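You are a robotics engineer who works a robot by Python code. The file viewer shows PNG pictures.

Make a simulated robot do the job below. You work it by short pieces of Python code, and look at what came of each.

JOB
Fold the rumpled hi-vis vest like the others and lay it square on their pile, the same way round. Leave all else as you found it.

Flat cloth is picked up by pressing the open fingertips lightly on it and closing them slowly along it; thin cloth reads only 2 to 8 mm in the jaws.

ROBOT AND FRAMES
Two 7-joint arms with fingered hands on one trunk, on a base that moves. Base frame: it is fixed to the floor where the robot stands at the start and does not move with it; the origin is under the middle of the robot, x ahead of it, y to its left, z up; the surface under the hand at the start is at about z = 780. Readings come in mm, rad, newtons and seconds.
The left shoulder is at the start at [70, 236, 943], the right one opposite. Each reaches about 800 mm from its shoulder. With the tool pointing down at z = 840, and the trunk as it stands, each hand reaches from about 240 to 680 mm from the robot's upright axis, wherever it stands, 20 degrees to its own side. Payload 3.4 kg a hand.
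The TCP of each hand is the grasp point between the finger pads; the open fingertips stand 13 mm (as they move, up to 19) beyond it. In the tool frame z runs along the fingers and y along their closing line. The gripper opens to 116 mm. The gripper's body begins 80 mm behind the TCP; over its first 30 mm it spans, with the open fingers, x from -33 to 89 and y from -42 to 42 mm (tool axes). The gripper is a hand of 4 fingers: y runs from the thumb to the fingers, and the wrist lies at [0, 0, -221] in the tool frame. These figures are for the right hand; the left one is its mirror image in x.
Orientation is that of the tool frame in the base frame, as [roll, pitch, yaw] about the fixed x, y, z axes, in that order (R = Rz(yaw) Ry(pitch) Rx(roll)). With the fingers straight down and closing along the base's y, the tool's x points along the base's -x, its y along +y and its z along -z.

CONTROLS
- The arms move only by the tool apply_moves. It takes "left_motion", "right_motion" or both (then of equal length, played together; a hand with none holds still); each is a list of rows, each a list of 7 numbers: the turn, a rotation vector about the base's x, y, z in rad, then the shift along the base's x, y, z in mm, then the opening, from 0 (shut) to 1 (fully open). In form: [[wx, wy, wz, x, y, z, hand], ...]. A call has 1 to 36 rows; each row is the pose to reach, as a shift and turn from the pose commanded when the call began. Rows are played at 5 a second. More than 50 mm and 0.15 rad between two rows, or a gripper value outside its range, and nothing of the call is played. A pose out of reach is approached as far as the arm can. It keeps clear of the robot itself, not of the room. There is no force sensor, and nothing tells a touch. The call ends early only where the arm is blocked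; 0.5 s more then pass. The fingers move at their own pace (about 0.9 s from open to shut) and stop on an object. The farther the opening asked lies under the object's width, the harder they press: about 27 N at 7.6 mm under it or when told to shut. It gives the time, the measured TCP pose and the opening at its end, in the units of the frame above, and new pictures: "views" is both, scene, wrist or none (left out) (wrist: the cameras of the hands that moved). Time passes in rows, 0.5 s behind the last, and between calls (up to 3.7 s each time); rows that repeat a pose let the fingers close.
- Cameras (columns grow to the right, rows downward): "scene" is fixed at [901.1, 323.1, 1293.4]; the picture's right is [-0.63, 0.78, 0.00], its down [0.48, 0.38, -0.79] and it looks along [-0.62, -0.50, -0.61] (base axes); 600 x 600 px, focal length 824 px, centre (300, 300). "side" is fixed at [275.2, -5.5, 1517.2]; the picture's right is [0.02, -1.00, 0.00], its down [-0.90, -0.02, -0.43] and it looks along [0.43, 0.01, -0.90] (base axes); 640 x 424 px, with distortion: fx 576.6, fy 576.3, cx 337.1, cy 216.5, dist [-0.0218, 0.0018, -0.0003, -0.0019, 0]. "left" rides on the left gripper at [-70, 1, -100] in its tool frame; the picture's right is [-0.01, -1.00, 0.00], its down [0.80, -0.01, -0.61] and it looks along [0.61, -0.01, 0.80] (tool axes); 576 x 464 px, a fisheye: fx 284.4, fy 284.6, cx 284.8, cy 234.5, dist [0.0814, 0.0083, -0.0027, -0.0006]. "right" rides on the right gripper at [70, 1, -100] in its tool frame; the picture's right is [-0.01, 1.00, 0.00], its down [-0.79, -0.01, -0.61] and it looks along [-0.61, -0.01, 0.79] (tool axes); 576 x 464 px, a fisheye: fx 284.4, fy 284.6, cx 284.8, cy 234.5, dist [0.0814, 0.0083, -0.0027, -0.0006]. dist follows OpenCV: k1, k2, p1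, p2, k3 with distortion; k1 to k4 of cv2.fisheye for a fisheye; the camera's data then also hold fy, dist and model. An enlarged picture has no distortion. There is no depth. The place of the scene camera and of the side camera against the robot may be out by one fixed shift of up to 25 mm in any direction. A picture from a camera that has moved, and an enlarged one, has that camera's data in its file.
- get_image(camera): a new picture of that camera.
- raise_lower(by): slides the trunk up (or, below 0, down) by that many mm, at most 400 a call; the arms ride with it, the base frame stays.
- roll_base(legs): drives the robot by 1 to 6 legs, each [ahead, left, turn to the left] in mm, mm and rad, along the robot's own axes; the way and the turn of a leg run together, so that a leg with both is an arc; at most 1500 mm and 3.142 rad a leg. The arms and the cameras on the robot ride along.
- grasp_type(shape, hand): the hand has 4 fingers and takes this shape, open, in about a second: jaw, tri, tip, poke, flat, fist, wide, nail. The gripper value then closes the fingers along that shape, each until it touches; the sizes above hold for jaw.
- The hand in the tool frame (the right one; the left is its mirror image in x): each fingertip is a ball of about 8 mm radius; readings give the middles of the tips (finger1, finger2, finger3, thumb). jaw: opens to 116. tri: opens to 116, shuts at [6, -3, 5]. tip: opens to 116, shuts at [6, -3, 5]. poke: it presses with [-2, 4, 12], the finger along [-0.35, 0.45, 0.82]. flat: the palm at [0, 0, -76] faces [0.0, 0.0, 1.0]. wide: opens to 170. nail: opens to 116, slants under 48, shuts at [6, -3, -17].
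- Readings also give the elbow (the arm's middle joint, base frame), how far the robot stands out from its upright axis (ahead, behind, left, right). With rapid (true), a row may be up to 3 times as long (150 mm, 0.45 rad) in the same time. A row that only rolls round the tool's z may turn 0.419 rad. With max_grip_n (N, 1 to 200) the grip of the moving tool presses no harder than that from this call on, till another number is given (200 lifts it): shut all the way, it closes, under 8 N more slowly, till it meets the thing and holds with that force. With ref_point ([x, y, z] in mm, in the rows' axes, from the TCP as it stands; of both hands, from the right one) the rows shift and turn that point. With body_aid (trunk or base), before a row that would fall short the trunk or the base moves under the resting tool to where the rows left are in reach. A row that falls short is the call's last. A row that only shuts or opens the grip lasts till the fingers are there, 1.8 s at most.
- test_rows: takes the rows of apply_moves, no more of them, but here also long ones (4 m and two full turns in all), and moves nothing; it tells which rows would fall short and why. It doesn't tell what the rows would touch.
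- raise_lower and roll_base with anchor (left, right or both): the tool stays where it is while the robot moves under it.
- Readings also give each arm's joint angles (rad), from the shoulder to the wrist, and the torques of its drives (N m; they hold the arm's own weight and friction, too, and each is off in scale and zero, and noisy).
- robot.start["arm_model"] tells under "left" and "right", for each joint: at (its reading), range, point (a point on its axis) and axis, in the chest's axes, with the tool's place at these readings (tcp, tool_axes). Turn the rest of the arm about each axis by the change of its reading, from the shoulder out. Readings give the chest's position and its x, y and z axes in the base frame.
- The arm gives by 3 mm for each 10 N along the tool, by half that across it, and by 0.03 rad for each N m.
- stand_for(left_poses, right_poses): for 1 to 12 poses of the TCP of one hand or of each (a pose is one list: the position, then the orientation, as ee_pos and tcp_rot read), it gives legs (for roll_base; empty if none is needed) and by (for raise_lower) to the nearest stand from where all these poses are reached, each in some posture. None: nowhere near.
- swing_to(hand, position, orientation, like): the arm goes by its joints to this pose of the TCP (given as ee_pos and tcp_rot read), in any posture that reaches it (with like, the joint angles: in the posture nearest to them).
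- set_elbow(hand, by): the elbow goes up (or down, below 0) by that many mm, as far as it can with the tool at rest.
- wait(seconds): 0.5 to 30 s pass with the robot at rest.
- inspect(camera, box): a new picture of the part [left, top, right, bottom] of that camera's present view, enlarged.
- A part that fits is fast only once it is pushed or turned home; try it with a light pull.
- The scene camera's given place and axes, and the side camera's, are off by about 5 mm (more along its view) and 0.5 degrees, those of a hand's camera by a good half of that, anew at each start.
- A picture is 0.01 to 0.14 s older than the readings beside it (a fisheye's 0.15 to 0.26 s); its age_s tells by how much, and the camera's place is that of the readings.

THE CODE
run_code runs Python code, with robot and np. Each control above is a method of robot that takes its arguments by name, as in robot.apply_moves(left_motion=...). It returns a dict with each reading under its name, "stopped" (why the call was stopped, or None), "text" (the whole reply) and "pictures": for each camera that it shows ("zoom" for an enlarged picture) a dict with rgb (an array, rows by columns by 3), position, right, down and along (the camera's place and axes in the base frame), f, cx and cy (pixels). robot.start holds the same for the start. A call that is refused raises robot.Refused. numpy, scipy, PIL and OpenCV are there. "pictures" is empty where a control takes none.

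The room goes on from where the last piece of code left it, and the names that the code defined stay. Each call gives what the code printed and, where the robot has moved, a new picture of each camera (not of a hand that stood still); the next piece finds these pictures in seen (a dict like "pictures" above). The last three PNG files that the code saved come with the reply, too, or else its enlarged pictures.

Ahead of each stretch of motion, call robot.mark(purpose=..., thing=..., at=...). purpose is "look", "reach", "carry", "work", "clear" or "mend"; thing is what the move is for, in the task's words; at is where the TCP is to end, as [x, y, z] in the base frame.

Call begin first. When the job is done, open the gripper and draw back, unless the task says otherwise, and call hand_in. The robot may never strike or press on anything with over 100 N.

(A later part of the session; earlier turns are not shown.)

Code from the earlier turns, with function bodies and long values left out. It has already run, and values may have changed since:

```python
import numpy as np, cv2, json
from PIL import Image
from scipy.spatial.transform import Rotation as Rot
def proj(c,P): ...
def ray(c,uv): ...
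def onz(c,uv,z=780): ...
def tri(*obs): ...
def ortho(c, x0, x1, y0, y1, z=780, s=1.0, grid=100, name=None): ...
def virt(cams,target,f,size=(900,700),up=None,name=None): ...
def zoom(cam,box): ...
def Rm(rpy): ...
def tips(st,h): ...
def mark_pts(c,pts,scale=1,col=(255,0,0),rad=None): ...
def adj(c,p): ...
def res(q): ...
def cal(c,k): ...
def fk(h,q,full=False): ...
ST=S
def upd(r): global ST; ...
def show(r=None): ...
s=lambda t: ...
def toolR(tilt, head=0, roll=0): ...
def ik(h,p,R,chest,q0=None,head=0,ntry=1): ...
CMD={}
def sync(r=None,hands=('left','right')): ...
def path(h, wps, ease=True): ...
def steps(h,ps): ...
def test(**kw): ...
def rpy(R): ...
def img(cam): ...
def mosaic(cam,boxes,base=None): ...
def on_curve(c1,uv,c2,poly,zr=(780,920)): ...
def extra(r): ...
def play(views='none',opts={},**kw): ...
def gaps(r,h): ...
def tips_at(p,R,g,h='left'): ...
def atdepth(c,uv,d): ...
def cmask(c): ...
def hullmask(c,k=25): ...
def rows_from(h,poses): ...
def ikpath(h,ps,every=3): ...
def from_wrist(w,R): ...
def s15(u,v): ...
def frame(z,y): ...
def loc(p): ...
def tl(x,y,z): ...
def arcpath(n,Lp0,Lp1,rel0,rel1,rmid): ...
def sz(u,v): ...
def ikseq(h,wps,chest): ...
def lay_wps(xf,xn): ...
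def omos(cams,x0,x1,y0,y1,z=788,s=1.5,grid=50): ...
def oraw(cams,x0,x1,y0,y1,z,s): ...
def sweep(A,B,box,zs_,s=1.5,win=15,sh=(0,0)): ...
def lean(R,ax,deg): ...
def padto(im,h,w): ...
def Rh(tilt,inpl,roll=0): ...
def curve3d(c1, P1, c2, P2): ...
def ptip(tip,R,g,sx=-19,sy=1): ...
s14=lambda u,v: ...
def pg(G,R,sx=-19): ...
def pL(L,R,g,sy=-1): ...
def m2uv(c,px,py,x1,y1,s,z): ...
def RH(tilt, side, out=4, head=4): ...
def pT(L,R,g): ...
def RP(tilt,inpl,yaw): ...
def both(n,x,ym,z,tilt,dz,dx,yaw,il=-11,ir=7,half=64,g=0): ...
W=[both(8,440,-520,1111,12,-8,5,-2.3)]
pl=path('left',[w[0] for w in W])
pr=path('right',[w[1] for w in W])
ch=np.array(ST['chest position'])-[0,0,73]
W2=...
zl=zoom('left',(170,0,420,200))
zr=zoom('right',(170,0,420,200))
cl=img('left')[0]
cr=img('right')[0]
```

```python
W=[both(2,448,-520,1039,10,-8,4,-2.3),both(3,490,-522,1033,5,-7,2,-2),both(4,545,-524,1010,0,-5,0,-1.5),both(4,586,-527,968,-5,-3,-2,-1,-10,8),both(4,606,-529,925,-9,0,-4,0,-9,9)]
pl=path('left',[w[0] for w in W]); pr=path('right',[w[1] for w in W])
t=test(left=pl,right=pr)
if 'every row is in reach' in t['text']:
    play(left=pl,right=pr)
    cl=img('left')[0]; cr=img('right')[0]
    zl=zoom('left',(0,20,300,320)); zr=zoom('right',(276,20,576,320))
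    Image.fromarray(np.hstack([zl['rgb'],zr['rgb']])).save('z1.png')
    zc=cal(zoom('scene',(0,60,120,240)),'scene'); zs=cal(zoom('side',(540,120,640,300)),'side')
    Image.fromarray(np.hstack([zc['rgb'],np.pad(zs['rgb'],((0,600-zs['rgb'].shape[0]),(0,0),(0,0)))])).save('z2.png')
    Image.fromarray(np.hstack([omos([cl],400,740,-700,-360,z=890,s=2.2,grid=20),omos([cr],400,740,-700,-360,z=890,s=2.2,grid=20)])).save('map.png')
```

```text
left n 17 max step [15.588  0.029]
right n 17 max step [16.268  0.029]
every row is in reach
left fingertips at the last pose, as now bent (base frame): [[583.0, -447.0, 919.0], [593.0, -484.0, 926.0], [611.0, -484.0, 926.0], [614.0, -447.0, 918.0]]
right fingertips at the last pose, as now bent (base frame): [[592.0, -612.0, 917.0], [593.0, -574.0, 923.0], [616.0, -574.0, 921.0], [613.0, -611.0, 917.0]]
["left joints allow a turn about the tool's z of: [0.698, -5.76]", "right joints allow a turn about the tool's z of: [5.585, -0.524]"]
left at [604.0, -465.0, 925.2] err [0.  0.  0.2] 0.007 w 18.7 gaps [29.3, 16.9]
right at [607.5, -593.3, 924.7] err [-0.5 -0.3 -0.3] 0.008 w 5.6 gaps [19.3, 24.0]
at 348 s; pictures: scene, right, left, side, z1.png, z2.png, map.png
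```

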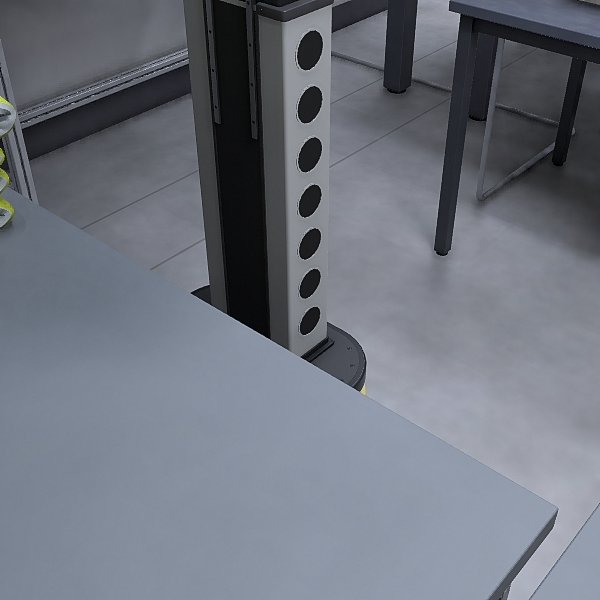

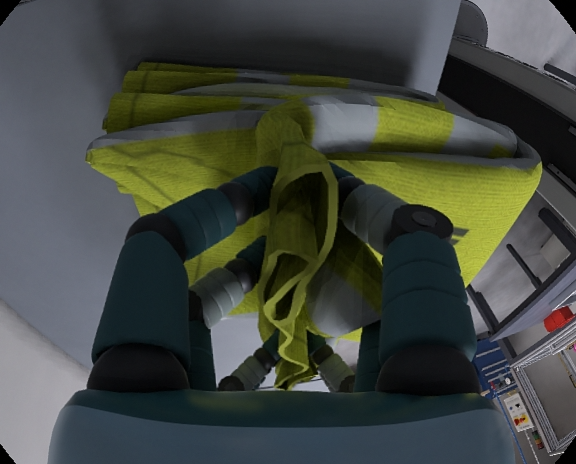

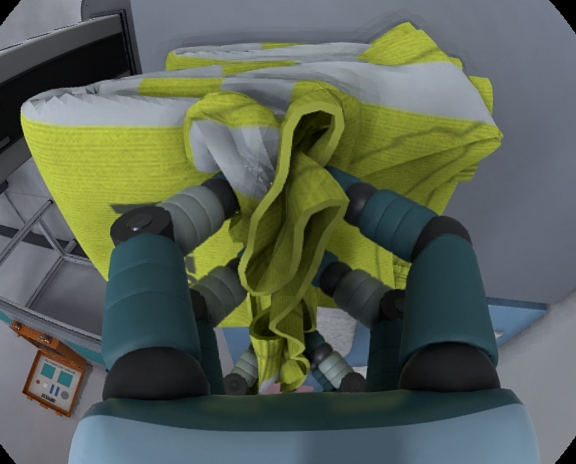

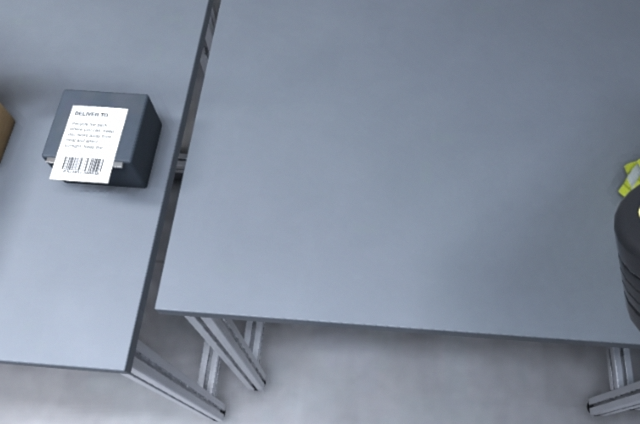

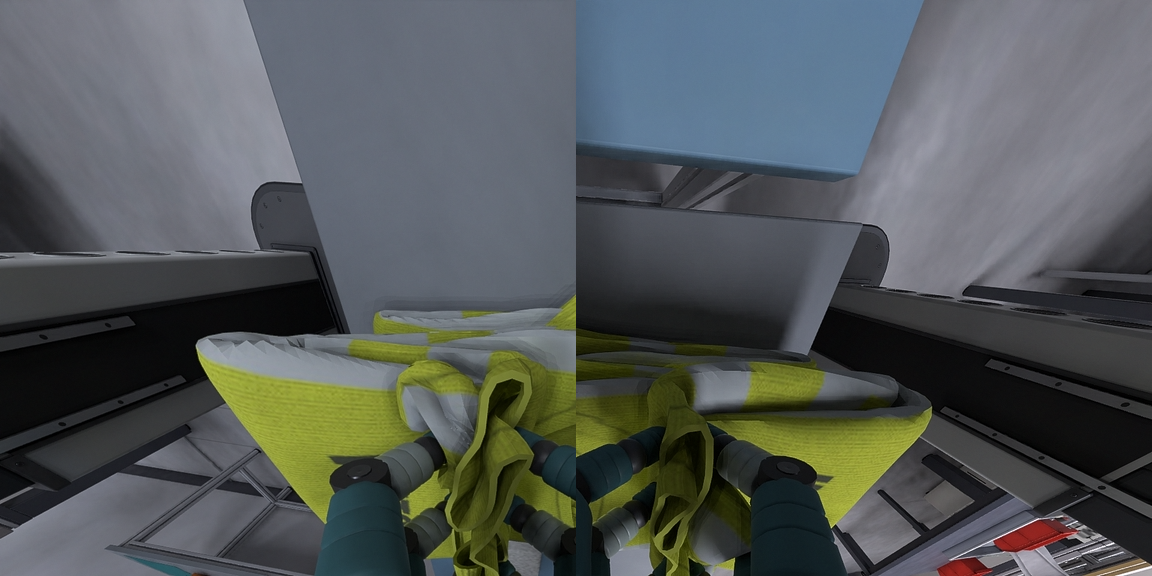

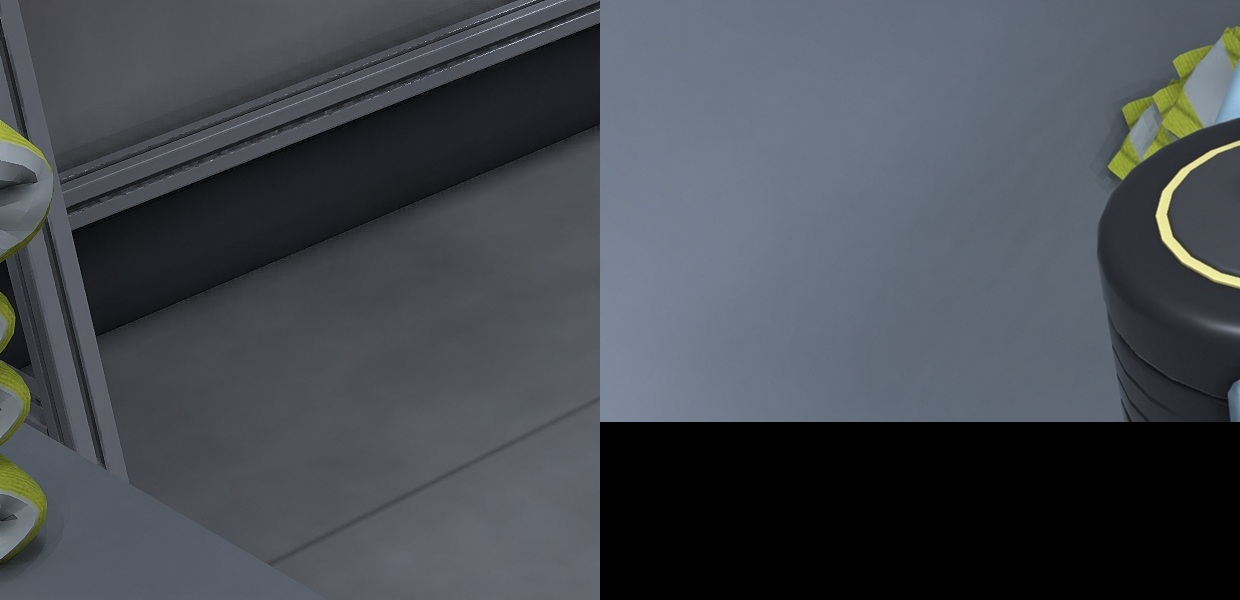

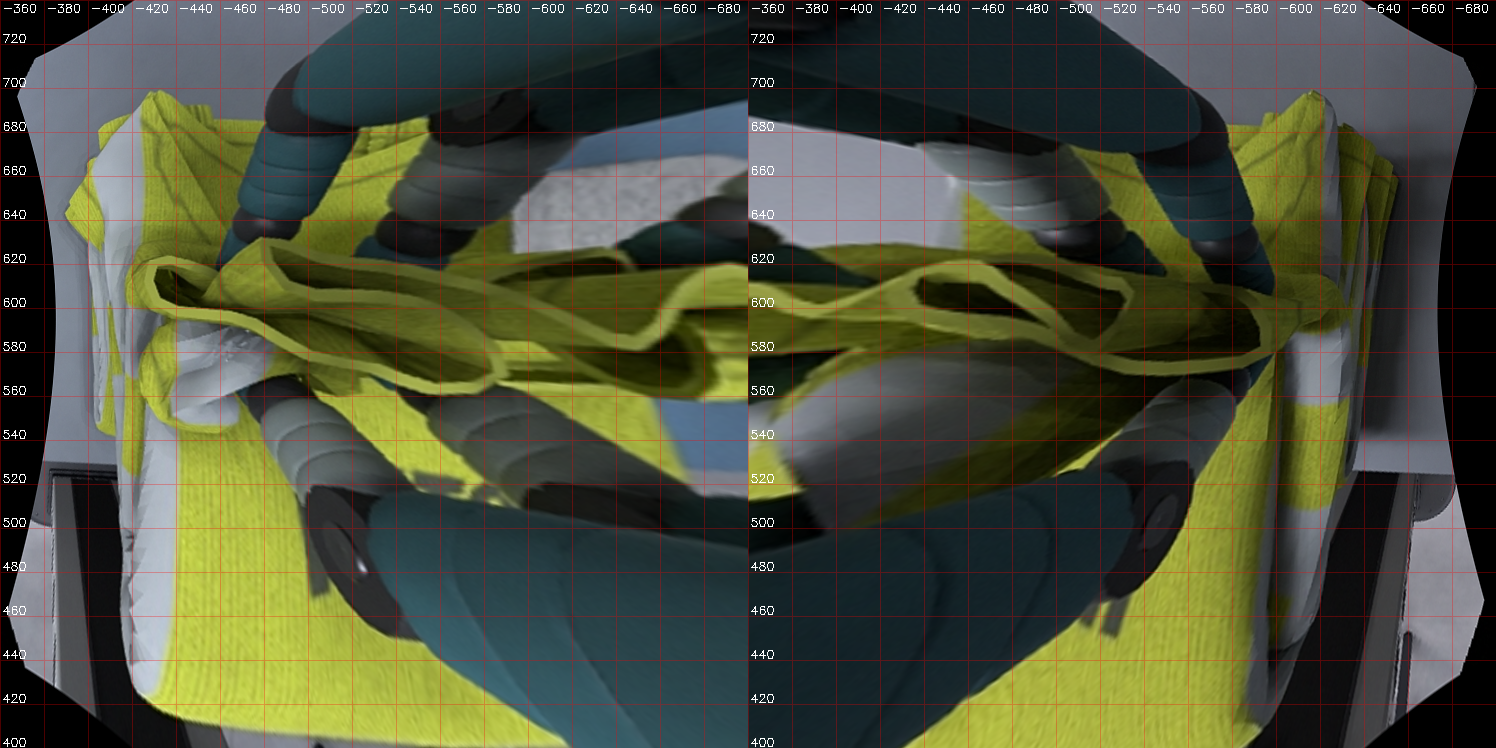

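```python
def ony(c,uv,y): d=ray(c,uv); return c['position']+d*(y-c['position'][1])/d[1]
print('folds, scene cam',[ony(zc,uv,-420).round() for uv in [(52,190),(14,320),(30,405),(46,505)]])
print('my left corner',tri((zc,(52,185)),(zl,(199,345))), 'top of it',tri((zc,(40,150)),(zl,(197,348))))
print('left ray',[onz(zl,(198,345),z).round() for z in (900,910,920)])
print('right ray',[onz(zr,(932-576,408),z).round() for z in (890,900,910,920)])
print('right lower',[onz(zr,(895-576,380),z).round() for z in (880,890,900)])
print('V foot',[onz(zl,(330,457),z).round() for z in (905,915,925)],'R foot',[onz(zr,(832-576,478),z).round() for z in (905,915,925)])
```

```text
folds, scene cam [array([ 461., -420.,  900.]), array([ 485., -420.,  863.]), array([ 486., -420.,  833.]), array([ 489., -420.,  796.])]
my left corner (array([ 461.5, -415.5,  907.2]), array([3.9, 3.9])) top of it (array([ 464.6, -415.7,  915.7]), array([0.2, 0.2]))
left ray [array([ 442., -420.,  900.]), array([ 458., -416.,  910.]), array([ 474., -413.,  920.])]
right ray [array([ 406., -591.,  890.]), array([ 423., -598.,  900.]), array([ 441., -605.,  910.]), array([ 459., -612.,  920.])]
right lower [array([ 443., -611.,  880.]), array([ 456., -616.,  890.]), array([ 470., -621.,  900.])]
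V foot [array([ 488., -488.,  905.]), array([ 500., -478.,  915.]), array([ 512., -468.,  925.])] R foot [array([ 471., -544.,  905.]), array([ 485., -556.,  915.]), array([ 500., -569.,  925.])]
at 348 s; pictures: none, as the robot has not moved
```

```python
W=[both(5,628,-530,919,-7,0,-10,0,-9,9)]
pl=path('left',[w[0] for w in W]); pr=path('right',[w[1] for w in W])
t=test(left=pl,right=pr)
if 'every row is in reach' in t['text']:
    play(left=pl,right=pr)
    cl=img('left')[0]; cr=img('right')[0]
    zl=zoom('left',(0,50,200,250)); zr=zoom('right',(376,70,576,270))
    Image.fromarray(np.hstack([zl['rgb'],zr['rgb']])).save('z1.png')
    zc=cal(zoom('scene',(0,70,100,240)),'scene'); Image.fromarray(zc['rgb']).save('z2.png')
```

```text
left n 5 max step [5.905 0.007]
right n 5 max step [7.616e+00 7.000e-03]
every row is in reach
left fingertips at the last pose, as now bent (base frame): [[604.0, -448.0, 912.0], [611.0, -486.0, 919.0], [629.0, -485.0, 920.0], [633.0, -448.0, 913.0]]
right fingertips at the last pose, as now bent (base frame): [[617.0, -613.0, 911.0], [617.0, -575.0, 916.0], [640.0, -575.0, 917.0], [638.0, -612.0, 912.0]]
["left joints allow a turn about the tool's z of: [0.524, -5.76]", "right joints allow a turn about the tool's z of: [5.585, -0.349]"]
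left at [620.9, -466.1, 921.1] err [-2.1 -0.1  2.1] 0.01 w 18.4 gaps [29.3, 16.9]
right at [630.4, -594.8, 919.3] err [-2.6 -0.8  0.3] 0.005 w 5.6 gaps [19.3, 22.9]
at 350 s; pictures: scene, right, left, side, z1.png, z2.png
```

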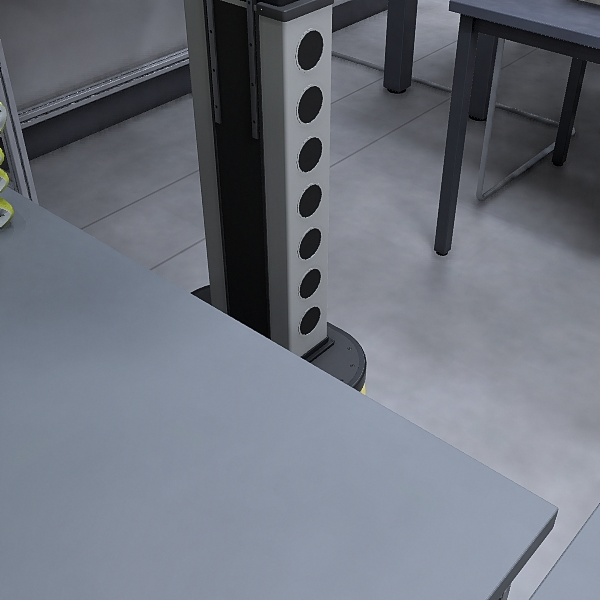

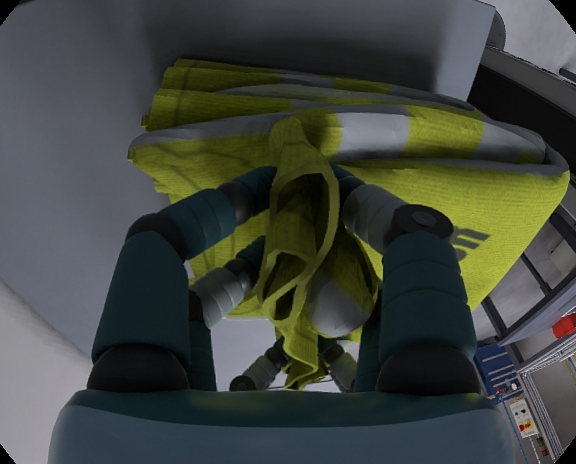

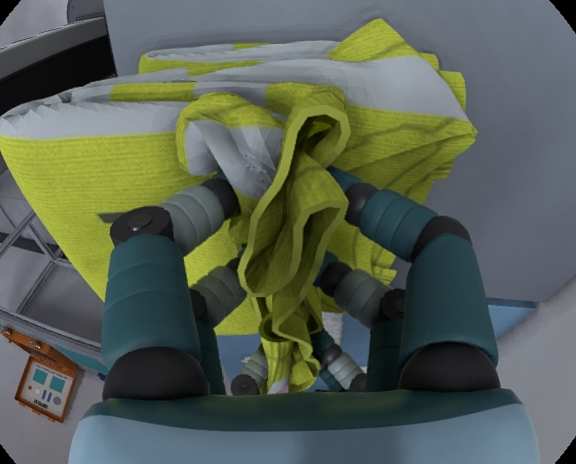

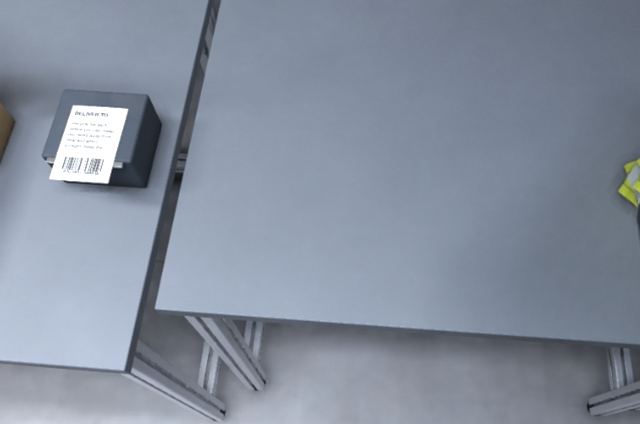

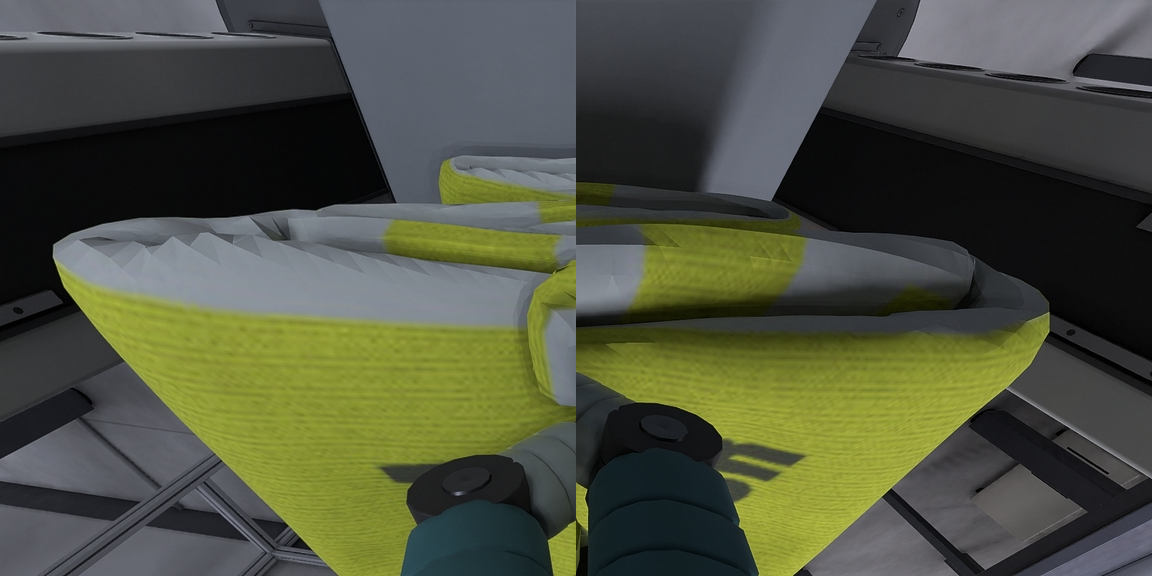

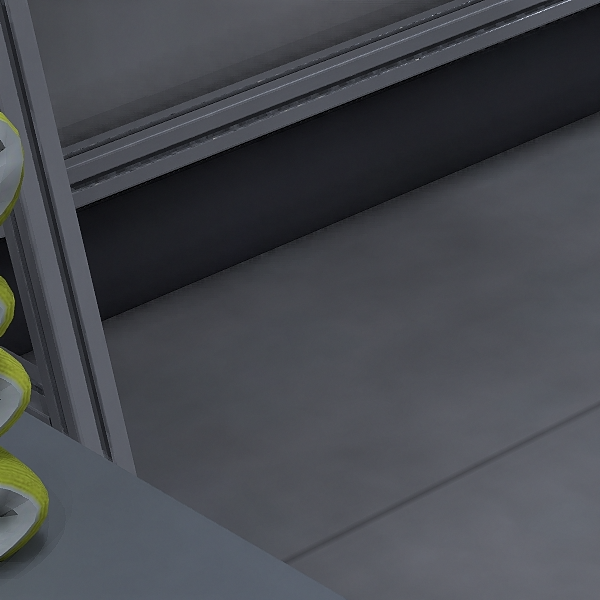

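```python
print('folds, scene cam',[ony(zc,uv,-418).round() for uv in [(23,160),(14,300),(31,390),(48,503)]])
print('my left corner',tri((zc,(22,150)),(zl,(53,252))))
print('left ray',[onz(zl,(53,252),z).round() for z in (900,910,920)])
print('right ray',[onz(zr,(1049-576,320),z).round() for z in (900,910,920)])
print('right edge top',[onz(zr,(700-576,335),z).round() for z in (910,920)],'right lower edge',[onz(zr,(720-576,225),z).round() for z in (885,895)],'pile corner',[onz(zr,(798-576,222),z).round() for z in (800,830)])
print('V foot',[onz(zl,(381,466),z).round() for z in (915,920,925)],'R foot',[onz(zr,(806-576,456),z).round() for z in (915,920,925)])
print('left edge',[onz(zl,(450,222),z).round() for z in (885,895)],[onz(zl,(450,262),z).round() for z in (905,915)])
```

```text
folds, scene cam [array([ 472., -418.,  906.]), array([ 486., -418.,  866.]), array([ 487., -418.,  835.]), array([ 491., -418.,  796.])]
my left corner (array([ 469.4, -418.8,  913.9]), array([5.2, 5.2]))
left ray [array([ 434., -427.,  900.]), array([ 452., -423.,  910.]), array([ 470., -419.,  920.])]
right ray [array([ 427., -600.,  900.]), array([ 447., -607.,  910.]), array([ 468., -615.,  920.])]
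right edge top [array([ 557., -612.,  910.]), array([ 566., -619.,  920.])] right lower edge [array([ 545., -630.,  885.]), array([ 553., -634.,  895.])] pile corner [array([ 437., -595.,  800.]), array([ 467., -607.,  830.])]
V foot [array([ 510., -482.,  915.]), array([ 516., -477.,  920.]), array([ 523., -472.,  925.])] R foot [array([ 499., -563.,  915.]), array([ 507., -569.,  920.]), array([ 515., -575.,  925.])]
left edge [array([ 544., -419.,  885.]), array([ 551., -416.,  895.])] [array([ 554., -421.,  905.]), array([ 562., -418.,  915.])]
at 350 s; pictures: none, as the robot has not moved
```

```python
W=[both(4,637,-529,912,-6,0,-13,0,-9,9)]
pl=path('left',[w[0] for w in W]); pr=path('right',[w[1] for w in W])
t=test(left=pl,right=pr)
if 'every row is in reach' in t['text']:
    play(left=pl,right=pr)
    robot.mark(purpose='clear',thing='folded vest on the pile',at=[740,-465,1000])
    Ln={h:CMD[h][0]+CMD[h][1]@np.array([0,10,3.]) for h in CMD}
    pl=[];pr=[]
    for u in np.arange(1,7)/6:
        g=0.08+0.56*u
        for h,ps,il in (('left',pl,-9),('right',pr,9)):
            R=RP(-6+10*u,il,0); ps.append((pT(Ln[h]+[2*u,0,3*u],R,g),R,g))
    t=test(left=pl,right=pr)
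    if 'every row is in reach' in t['text']:
        play(left=pl,right=pr); print(tips(ST,'left').round(),tips(ST,'right').round())
        zl=zoom('left',(60,10,460,400)); zr=zoom('right',(120,30,520,400))
        Image.fromarray(cv2.resize(zl['rgb'],None,fx=1.5,fy=1.5,interpolation=cv2.INTER_CUBIC)).save('z1.png'); Image.fromarray(cv2.resize(zr['rgb'],None,fx=1.5,fy=1.5,interpolation=cv2.INTER_CUBIC)).save('z2.png')
```

```text
left n 4 max step [3.543 0.004]
right n 4 max step [4.352e+00 4.000e-03]
every row is in reach
left fingertips at the last pose, as now bent (base frame): [[611.0, -447.0, 905.0], [619.0, -485.0, 911.0], [636.0, -484.0, 913.0], [640.0, -447.0, 906.0]]
right fingertips at the last pose, as now bent (base frame): [[628.0, -612.0, 903.0], [627.0, -574.0, 909.0], [651.0, -574.0, 910.0], [648.0, -611.0, 905.0]]
["left joints allow a turn about the tool's z of: [0.524, -5.76]", "right joints allow a turn about the tool's z of: [5.76, -0.349]"]
left at [626.9, -465.9, 917.6] err [-3.6 -0.9  5.6] 0.023 w 17.9 gaps [29.3, 16.9]
right at [639.7, -592.7, 913.1] err [-3.8  0.3  1.1] 0.012 w 5.6 gaps [19.3, 23.7]
left n 6 max step [7.567 0.029]
right n 6 max step [7.567 0.029]
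every row is in reach
left fingertips at the last pose, as now bent (base frame): [[648.0, -447.0, 911.0], [655.0, -484.0, 919.0], [672.0, -484.0, 924.0], [677.0, -446.0, 917.0]]
right fingertips at the last pose, as now bent (base frame): [[665.0, -612.0, 910.0], [664.0, -574.0, 916.0], [688.0, -575.0, 920.0], [685.0, -611.0, 916.0]]
["left joints allow a turn about the tool's z of: [0.524, -5.76]", "right joints allow a turn about the tool's z of: [5.76, -0.349]"]
left at [664.4, -465.7, 923.5] err [-2.  -1.   2.4] 0.013 w 77.7 gaps [96.2, 94.4]
right at [677.9, -594.3, 921.3] err [-1.5 -1.   0.2] 0.007 w 76.5 gaps [90.5, 99.3]
[[ 613. -448.  914.]
 [ 615. -485.  920.]
 [ 709. -484.  924.]
 [ 709. -448.  918.]] [[ 634. -612.  911.]
 [ 624. -574.  917.]
 [ 723. -575.  922.]
 [ 724. -613.  916.]]
at 354 s; pictures: scene, right, left, side, z1.png, z2.png
```

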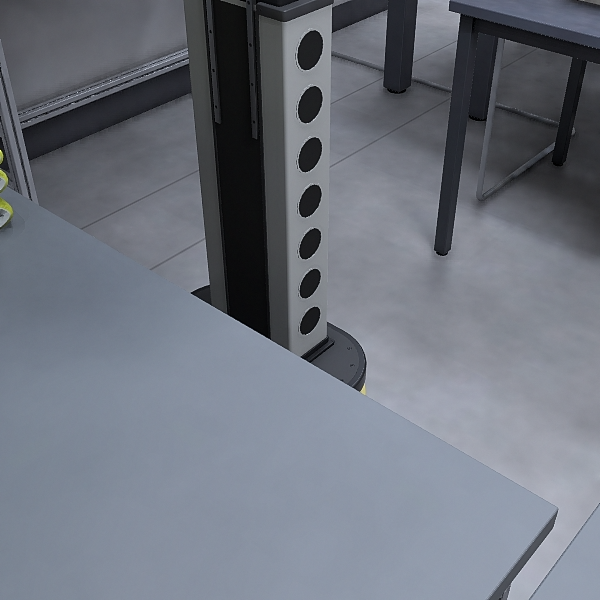

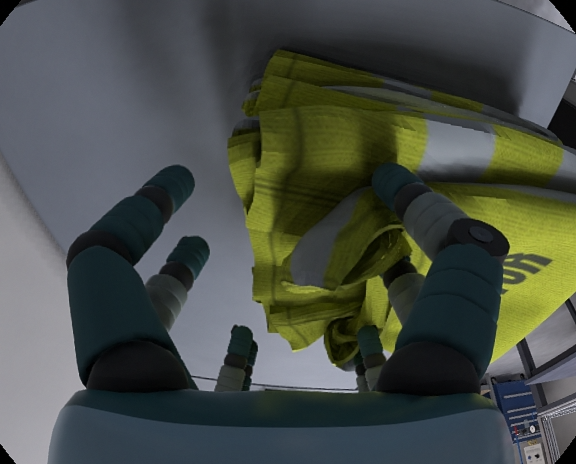

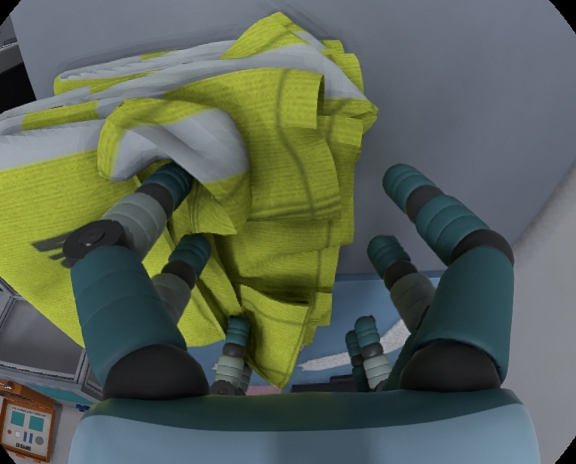

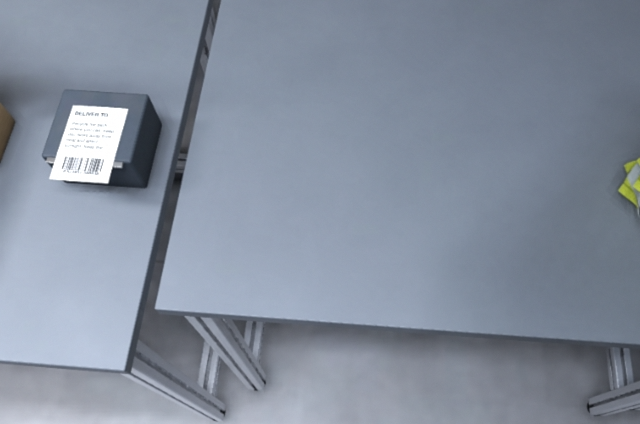

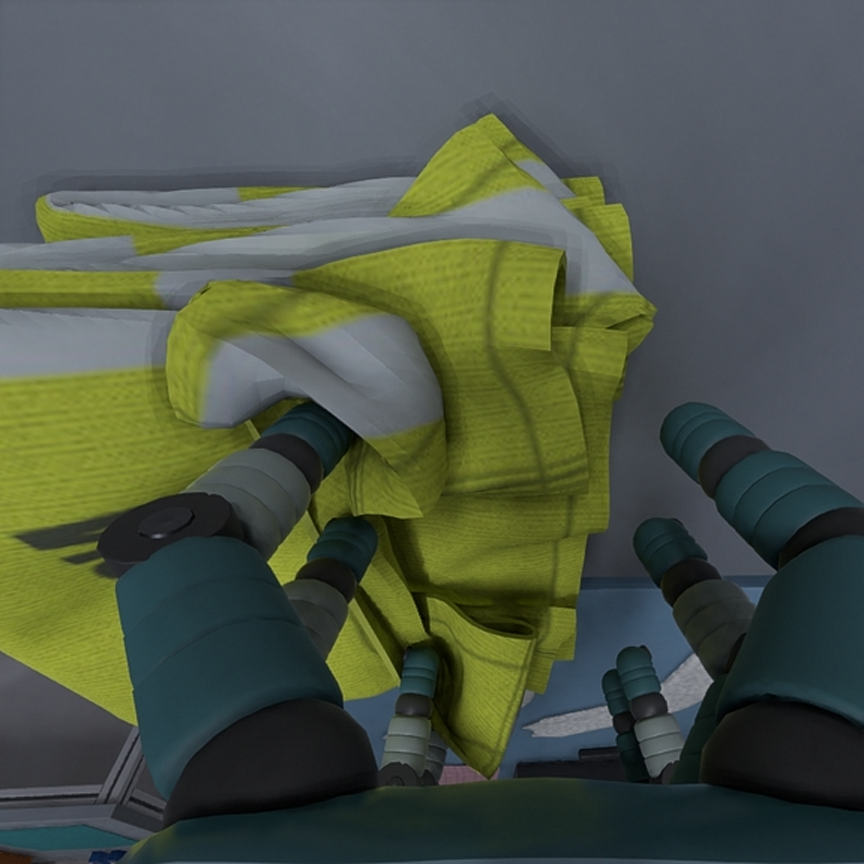

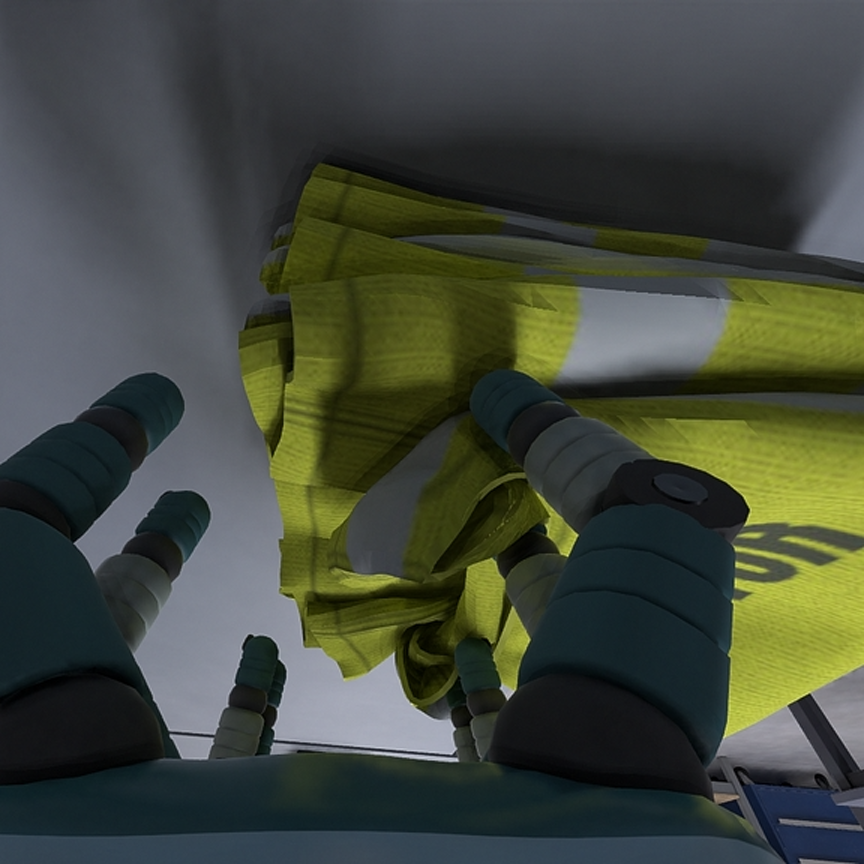

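```python
robot.mark(purpose='work',thing='smooth the shoulder straps flat on the pile',at=[745,-463,930])
Rl=RP(4,-7,0); Rr=RP(7,7,0)
pl=path('left',[(3,pT((617,-463,921),Rl,0.85),Rl,0.85)]); pr=path('right',[(3,pT((630,-596,920),Rr,0.85),Rr,0.85)])
t=test(left=pl,right=pr)
if 'every row is in reach' in t['text']:
    play(left=pl,right=pr)
    r=robot.roll_base(legs=[[66,4,0]]); upd(r); print(r['stopped']); show(); sync(); print(tips(ST,'left').round(),tips(ST,'right').round())
    zl=zoom('left',(0,10,400,400)); zr=zoom('right',(176,30,576,400))
    Image.fromarray(cv2.resize(zl['rgb'],None,fx=1.5,fy=1.5,interpolation=cv2.INTER_CUBIC)).save('z1.png'); Image.fromarray(cv2.resize(zr['rgb'],None,fx=1.5,fy=1.5,interpolation=cv2.INTER_CUBIC)).save('z2.png')
```

```text
left n 3 max step [5.589 0.012]
right n 3 max step [6.294 0.021]
every row is in reach
left fingertips at the last pose, as now bent (base frame): [[626.0, -444.0, 919.0], [627.0, -482.0, 924.0], [718.0, -482.0, 930.0], [718.0, -444.0, 925.0]]
right fingertips at the last pose, as now bent (base frame): [[642.0, -616.0, 918.0], [643.0, -578.0, 923.0], [730.0, -578.0, 933.0], [731.0, -615.0, 929.0]]
["left joints allow a turn about the tool's z of: [0.524, -5.76]", "right joints allow a turn about the tool's z of: [5.76, -0.524]"]
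left at [673.8, -462.9, 929.7] err [ 0.2 -0.5 -0.2] 0.012 w 100.0 gaps [114.9, 114.5]
right at [685.7, -598.2, 930.4] err [-0.3 -1.6 -1.5] 0.003 w 100.0 gaps [114.4, 118.6]
None
left [ 740.4 -461.8  928.5] [-3.07  -0.125 -1.576] w 99.9 q [ 1.03  0.22 -1.14  1.02  1.02 -1.38 -2.4 ] elb [ 484. -248. 1180.]
right [ 752.2 -597.   929.6] [-3.02   0.117 -1.552] w 99.1 q [ 1.14  0.21 -1.32  0.93  1.16 -1.27 -2.51] elb [ 468. -782. 1203.]
base [155.5, -497.5, -0.051] chest [162.9, -500.2, 1310.6] t 357.6
[[ 684. -443.  917.]
 [ 684. -482.  922.]
 [ 798. -481.  930.]
 [ 799. -443.  925.]] [[ 697. -616.  916.]
 [ 696. -578.  922.]
 [ 809. -577.  933.]
 [ 810. -615.  929.]]
at 358 s; pictures: scene, right, left, side, z1.png, z2.png
```

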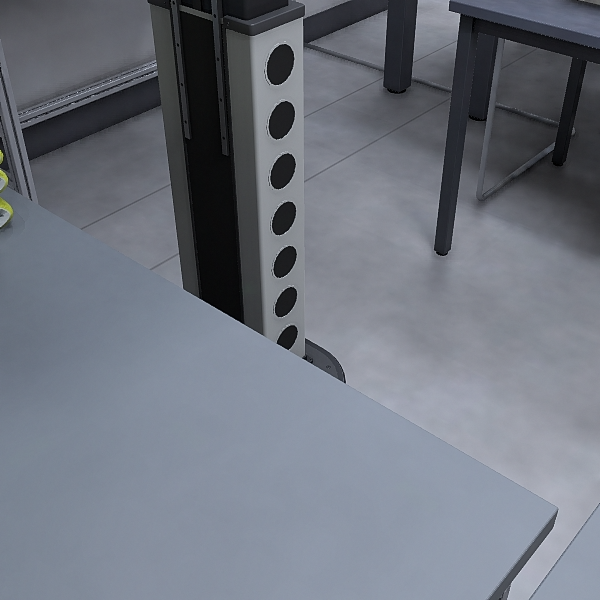

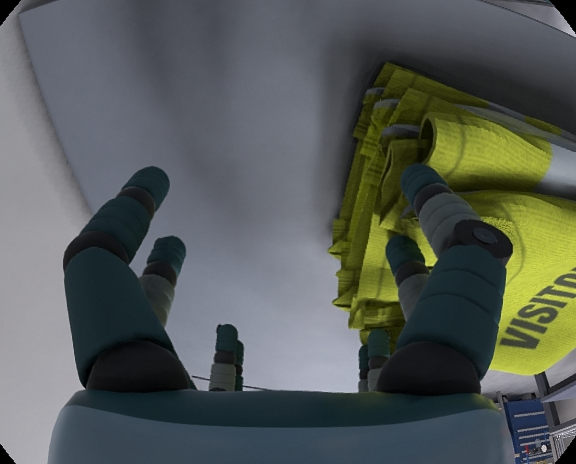

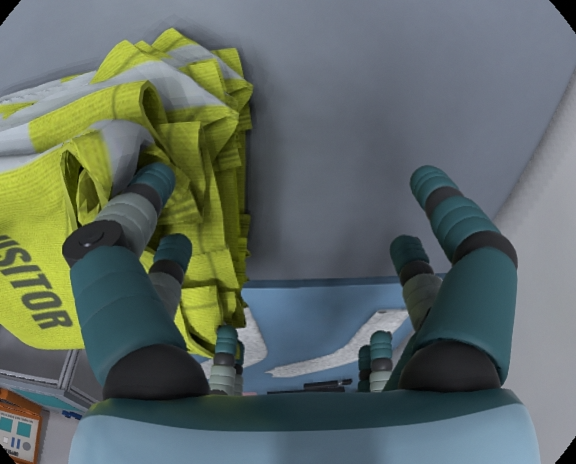

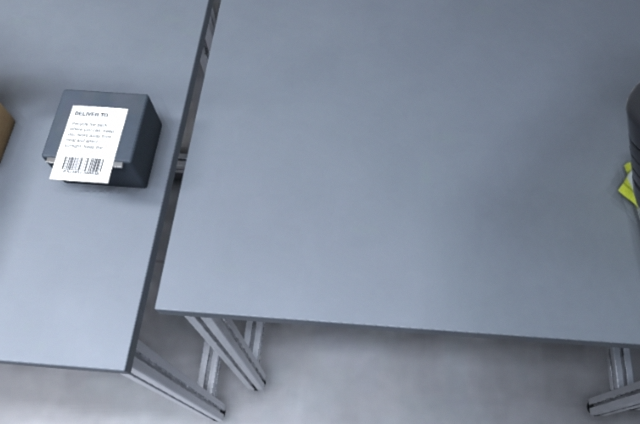

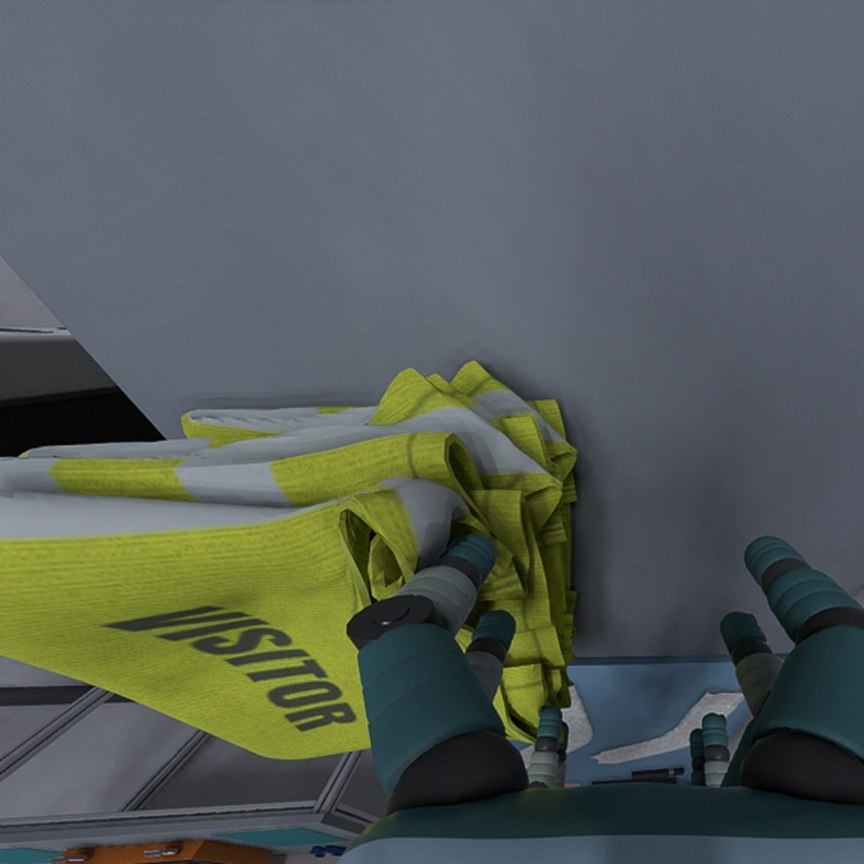

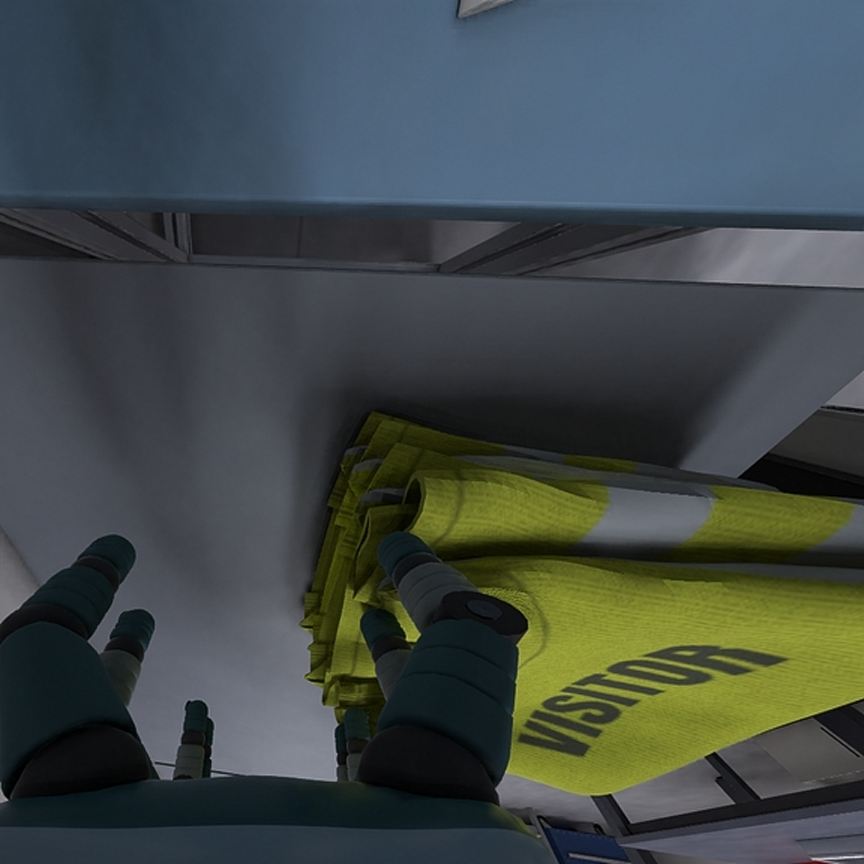

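```python
robot.mark(purpose='clear',thing='folded vest on the pile',at=[660,-440,1030])
pl=path('left',[(3,[752,-460,945],RP(8,-7,0),0.85),(3,[740,-455,990],RP(8,-5,0),0.8),(5,[660,-440,1030],RP(4,0,0),0.7)])
pr=path('right',[(3,[762,-598,947],RP(11,7,0),0.85),(3,[750,-602,992],RP(10,5,0),0.8),(5,[665,-610,1030],RP(4,0,0),0.7)])
t=test(left=pl,right=pr)
if 'every row is in reach' in t['text']:
    play(left=pl,right=pr)
    cl=img('left')[0]; cr=img('right')[0]
    zl=zoom('left',(70,50,370,330)); zr=zoom('right',(210,50,510,330))
    Image.fromarray(cv2.resize(zl['rgb'],None,fx=1.7,fy=1.7,interpolation=cv2.INTER_CUBIC)).save('z1.png'); Image.fromarray(cv2.resize(zr['rgb'],None,fx=1.7,fy=1.7,interpolation=cv2.INTER_CUBIC)).save('z2.png')
    Image.fromarray(np.hstack([omos([cl,zl],420,760,-700,-360,z=905,s=2.2,grid=20),omos([cr,zr],420,760,-700,-360,z=905,s=2.2,grid=20)])).save('map.png')
```

```text
left n 11 max step [2.4394e+01 2.3000e-02]
right n 11 max step [25.331  0.027]
every row is in reach
left fingertips at the last pose, as now bent (base frame): [[603.0, -421.0, 1021.0], [603.0, -459.0, 1021.0], [716.0, -460.0, 1029.0], [716.0, -422.0, 1029.0]]
right fingertips at the last pose, as now bent (base frame): [[608.0, -629.0, 1022.0], [608.0, -591.0, 1023.0], [722.0, -591.0, 1030.0], [722.0, -629.0, 1030.0]]
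["left joints allow a turn about the tool's z of: [0.873, -5.236]", "right joints allow a turn about the tool's z of: [5.411, -0.873]"]
left at [658.2, -441.2, 1030.2] err [-1.8 -1.2  0.2] 0.003 w 78.8 gaps [95.3, 94.6]
right at [666.3, -609.4, 1029.6] err [ 1.3  0.6 -0.4] 0.003 w 79.8 gaps [95.4, 96.2]
at 361 s; pictures: scene, right, left, side, z1.png, z2.png, map.png
```

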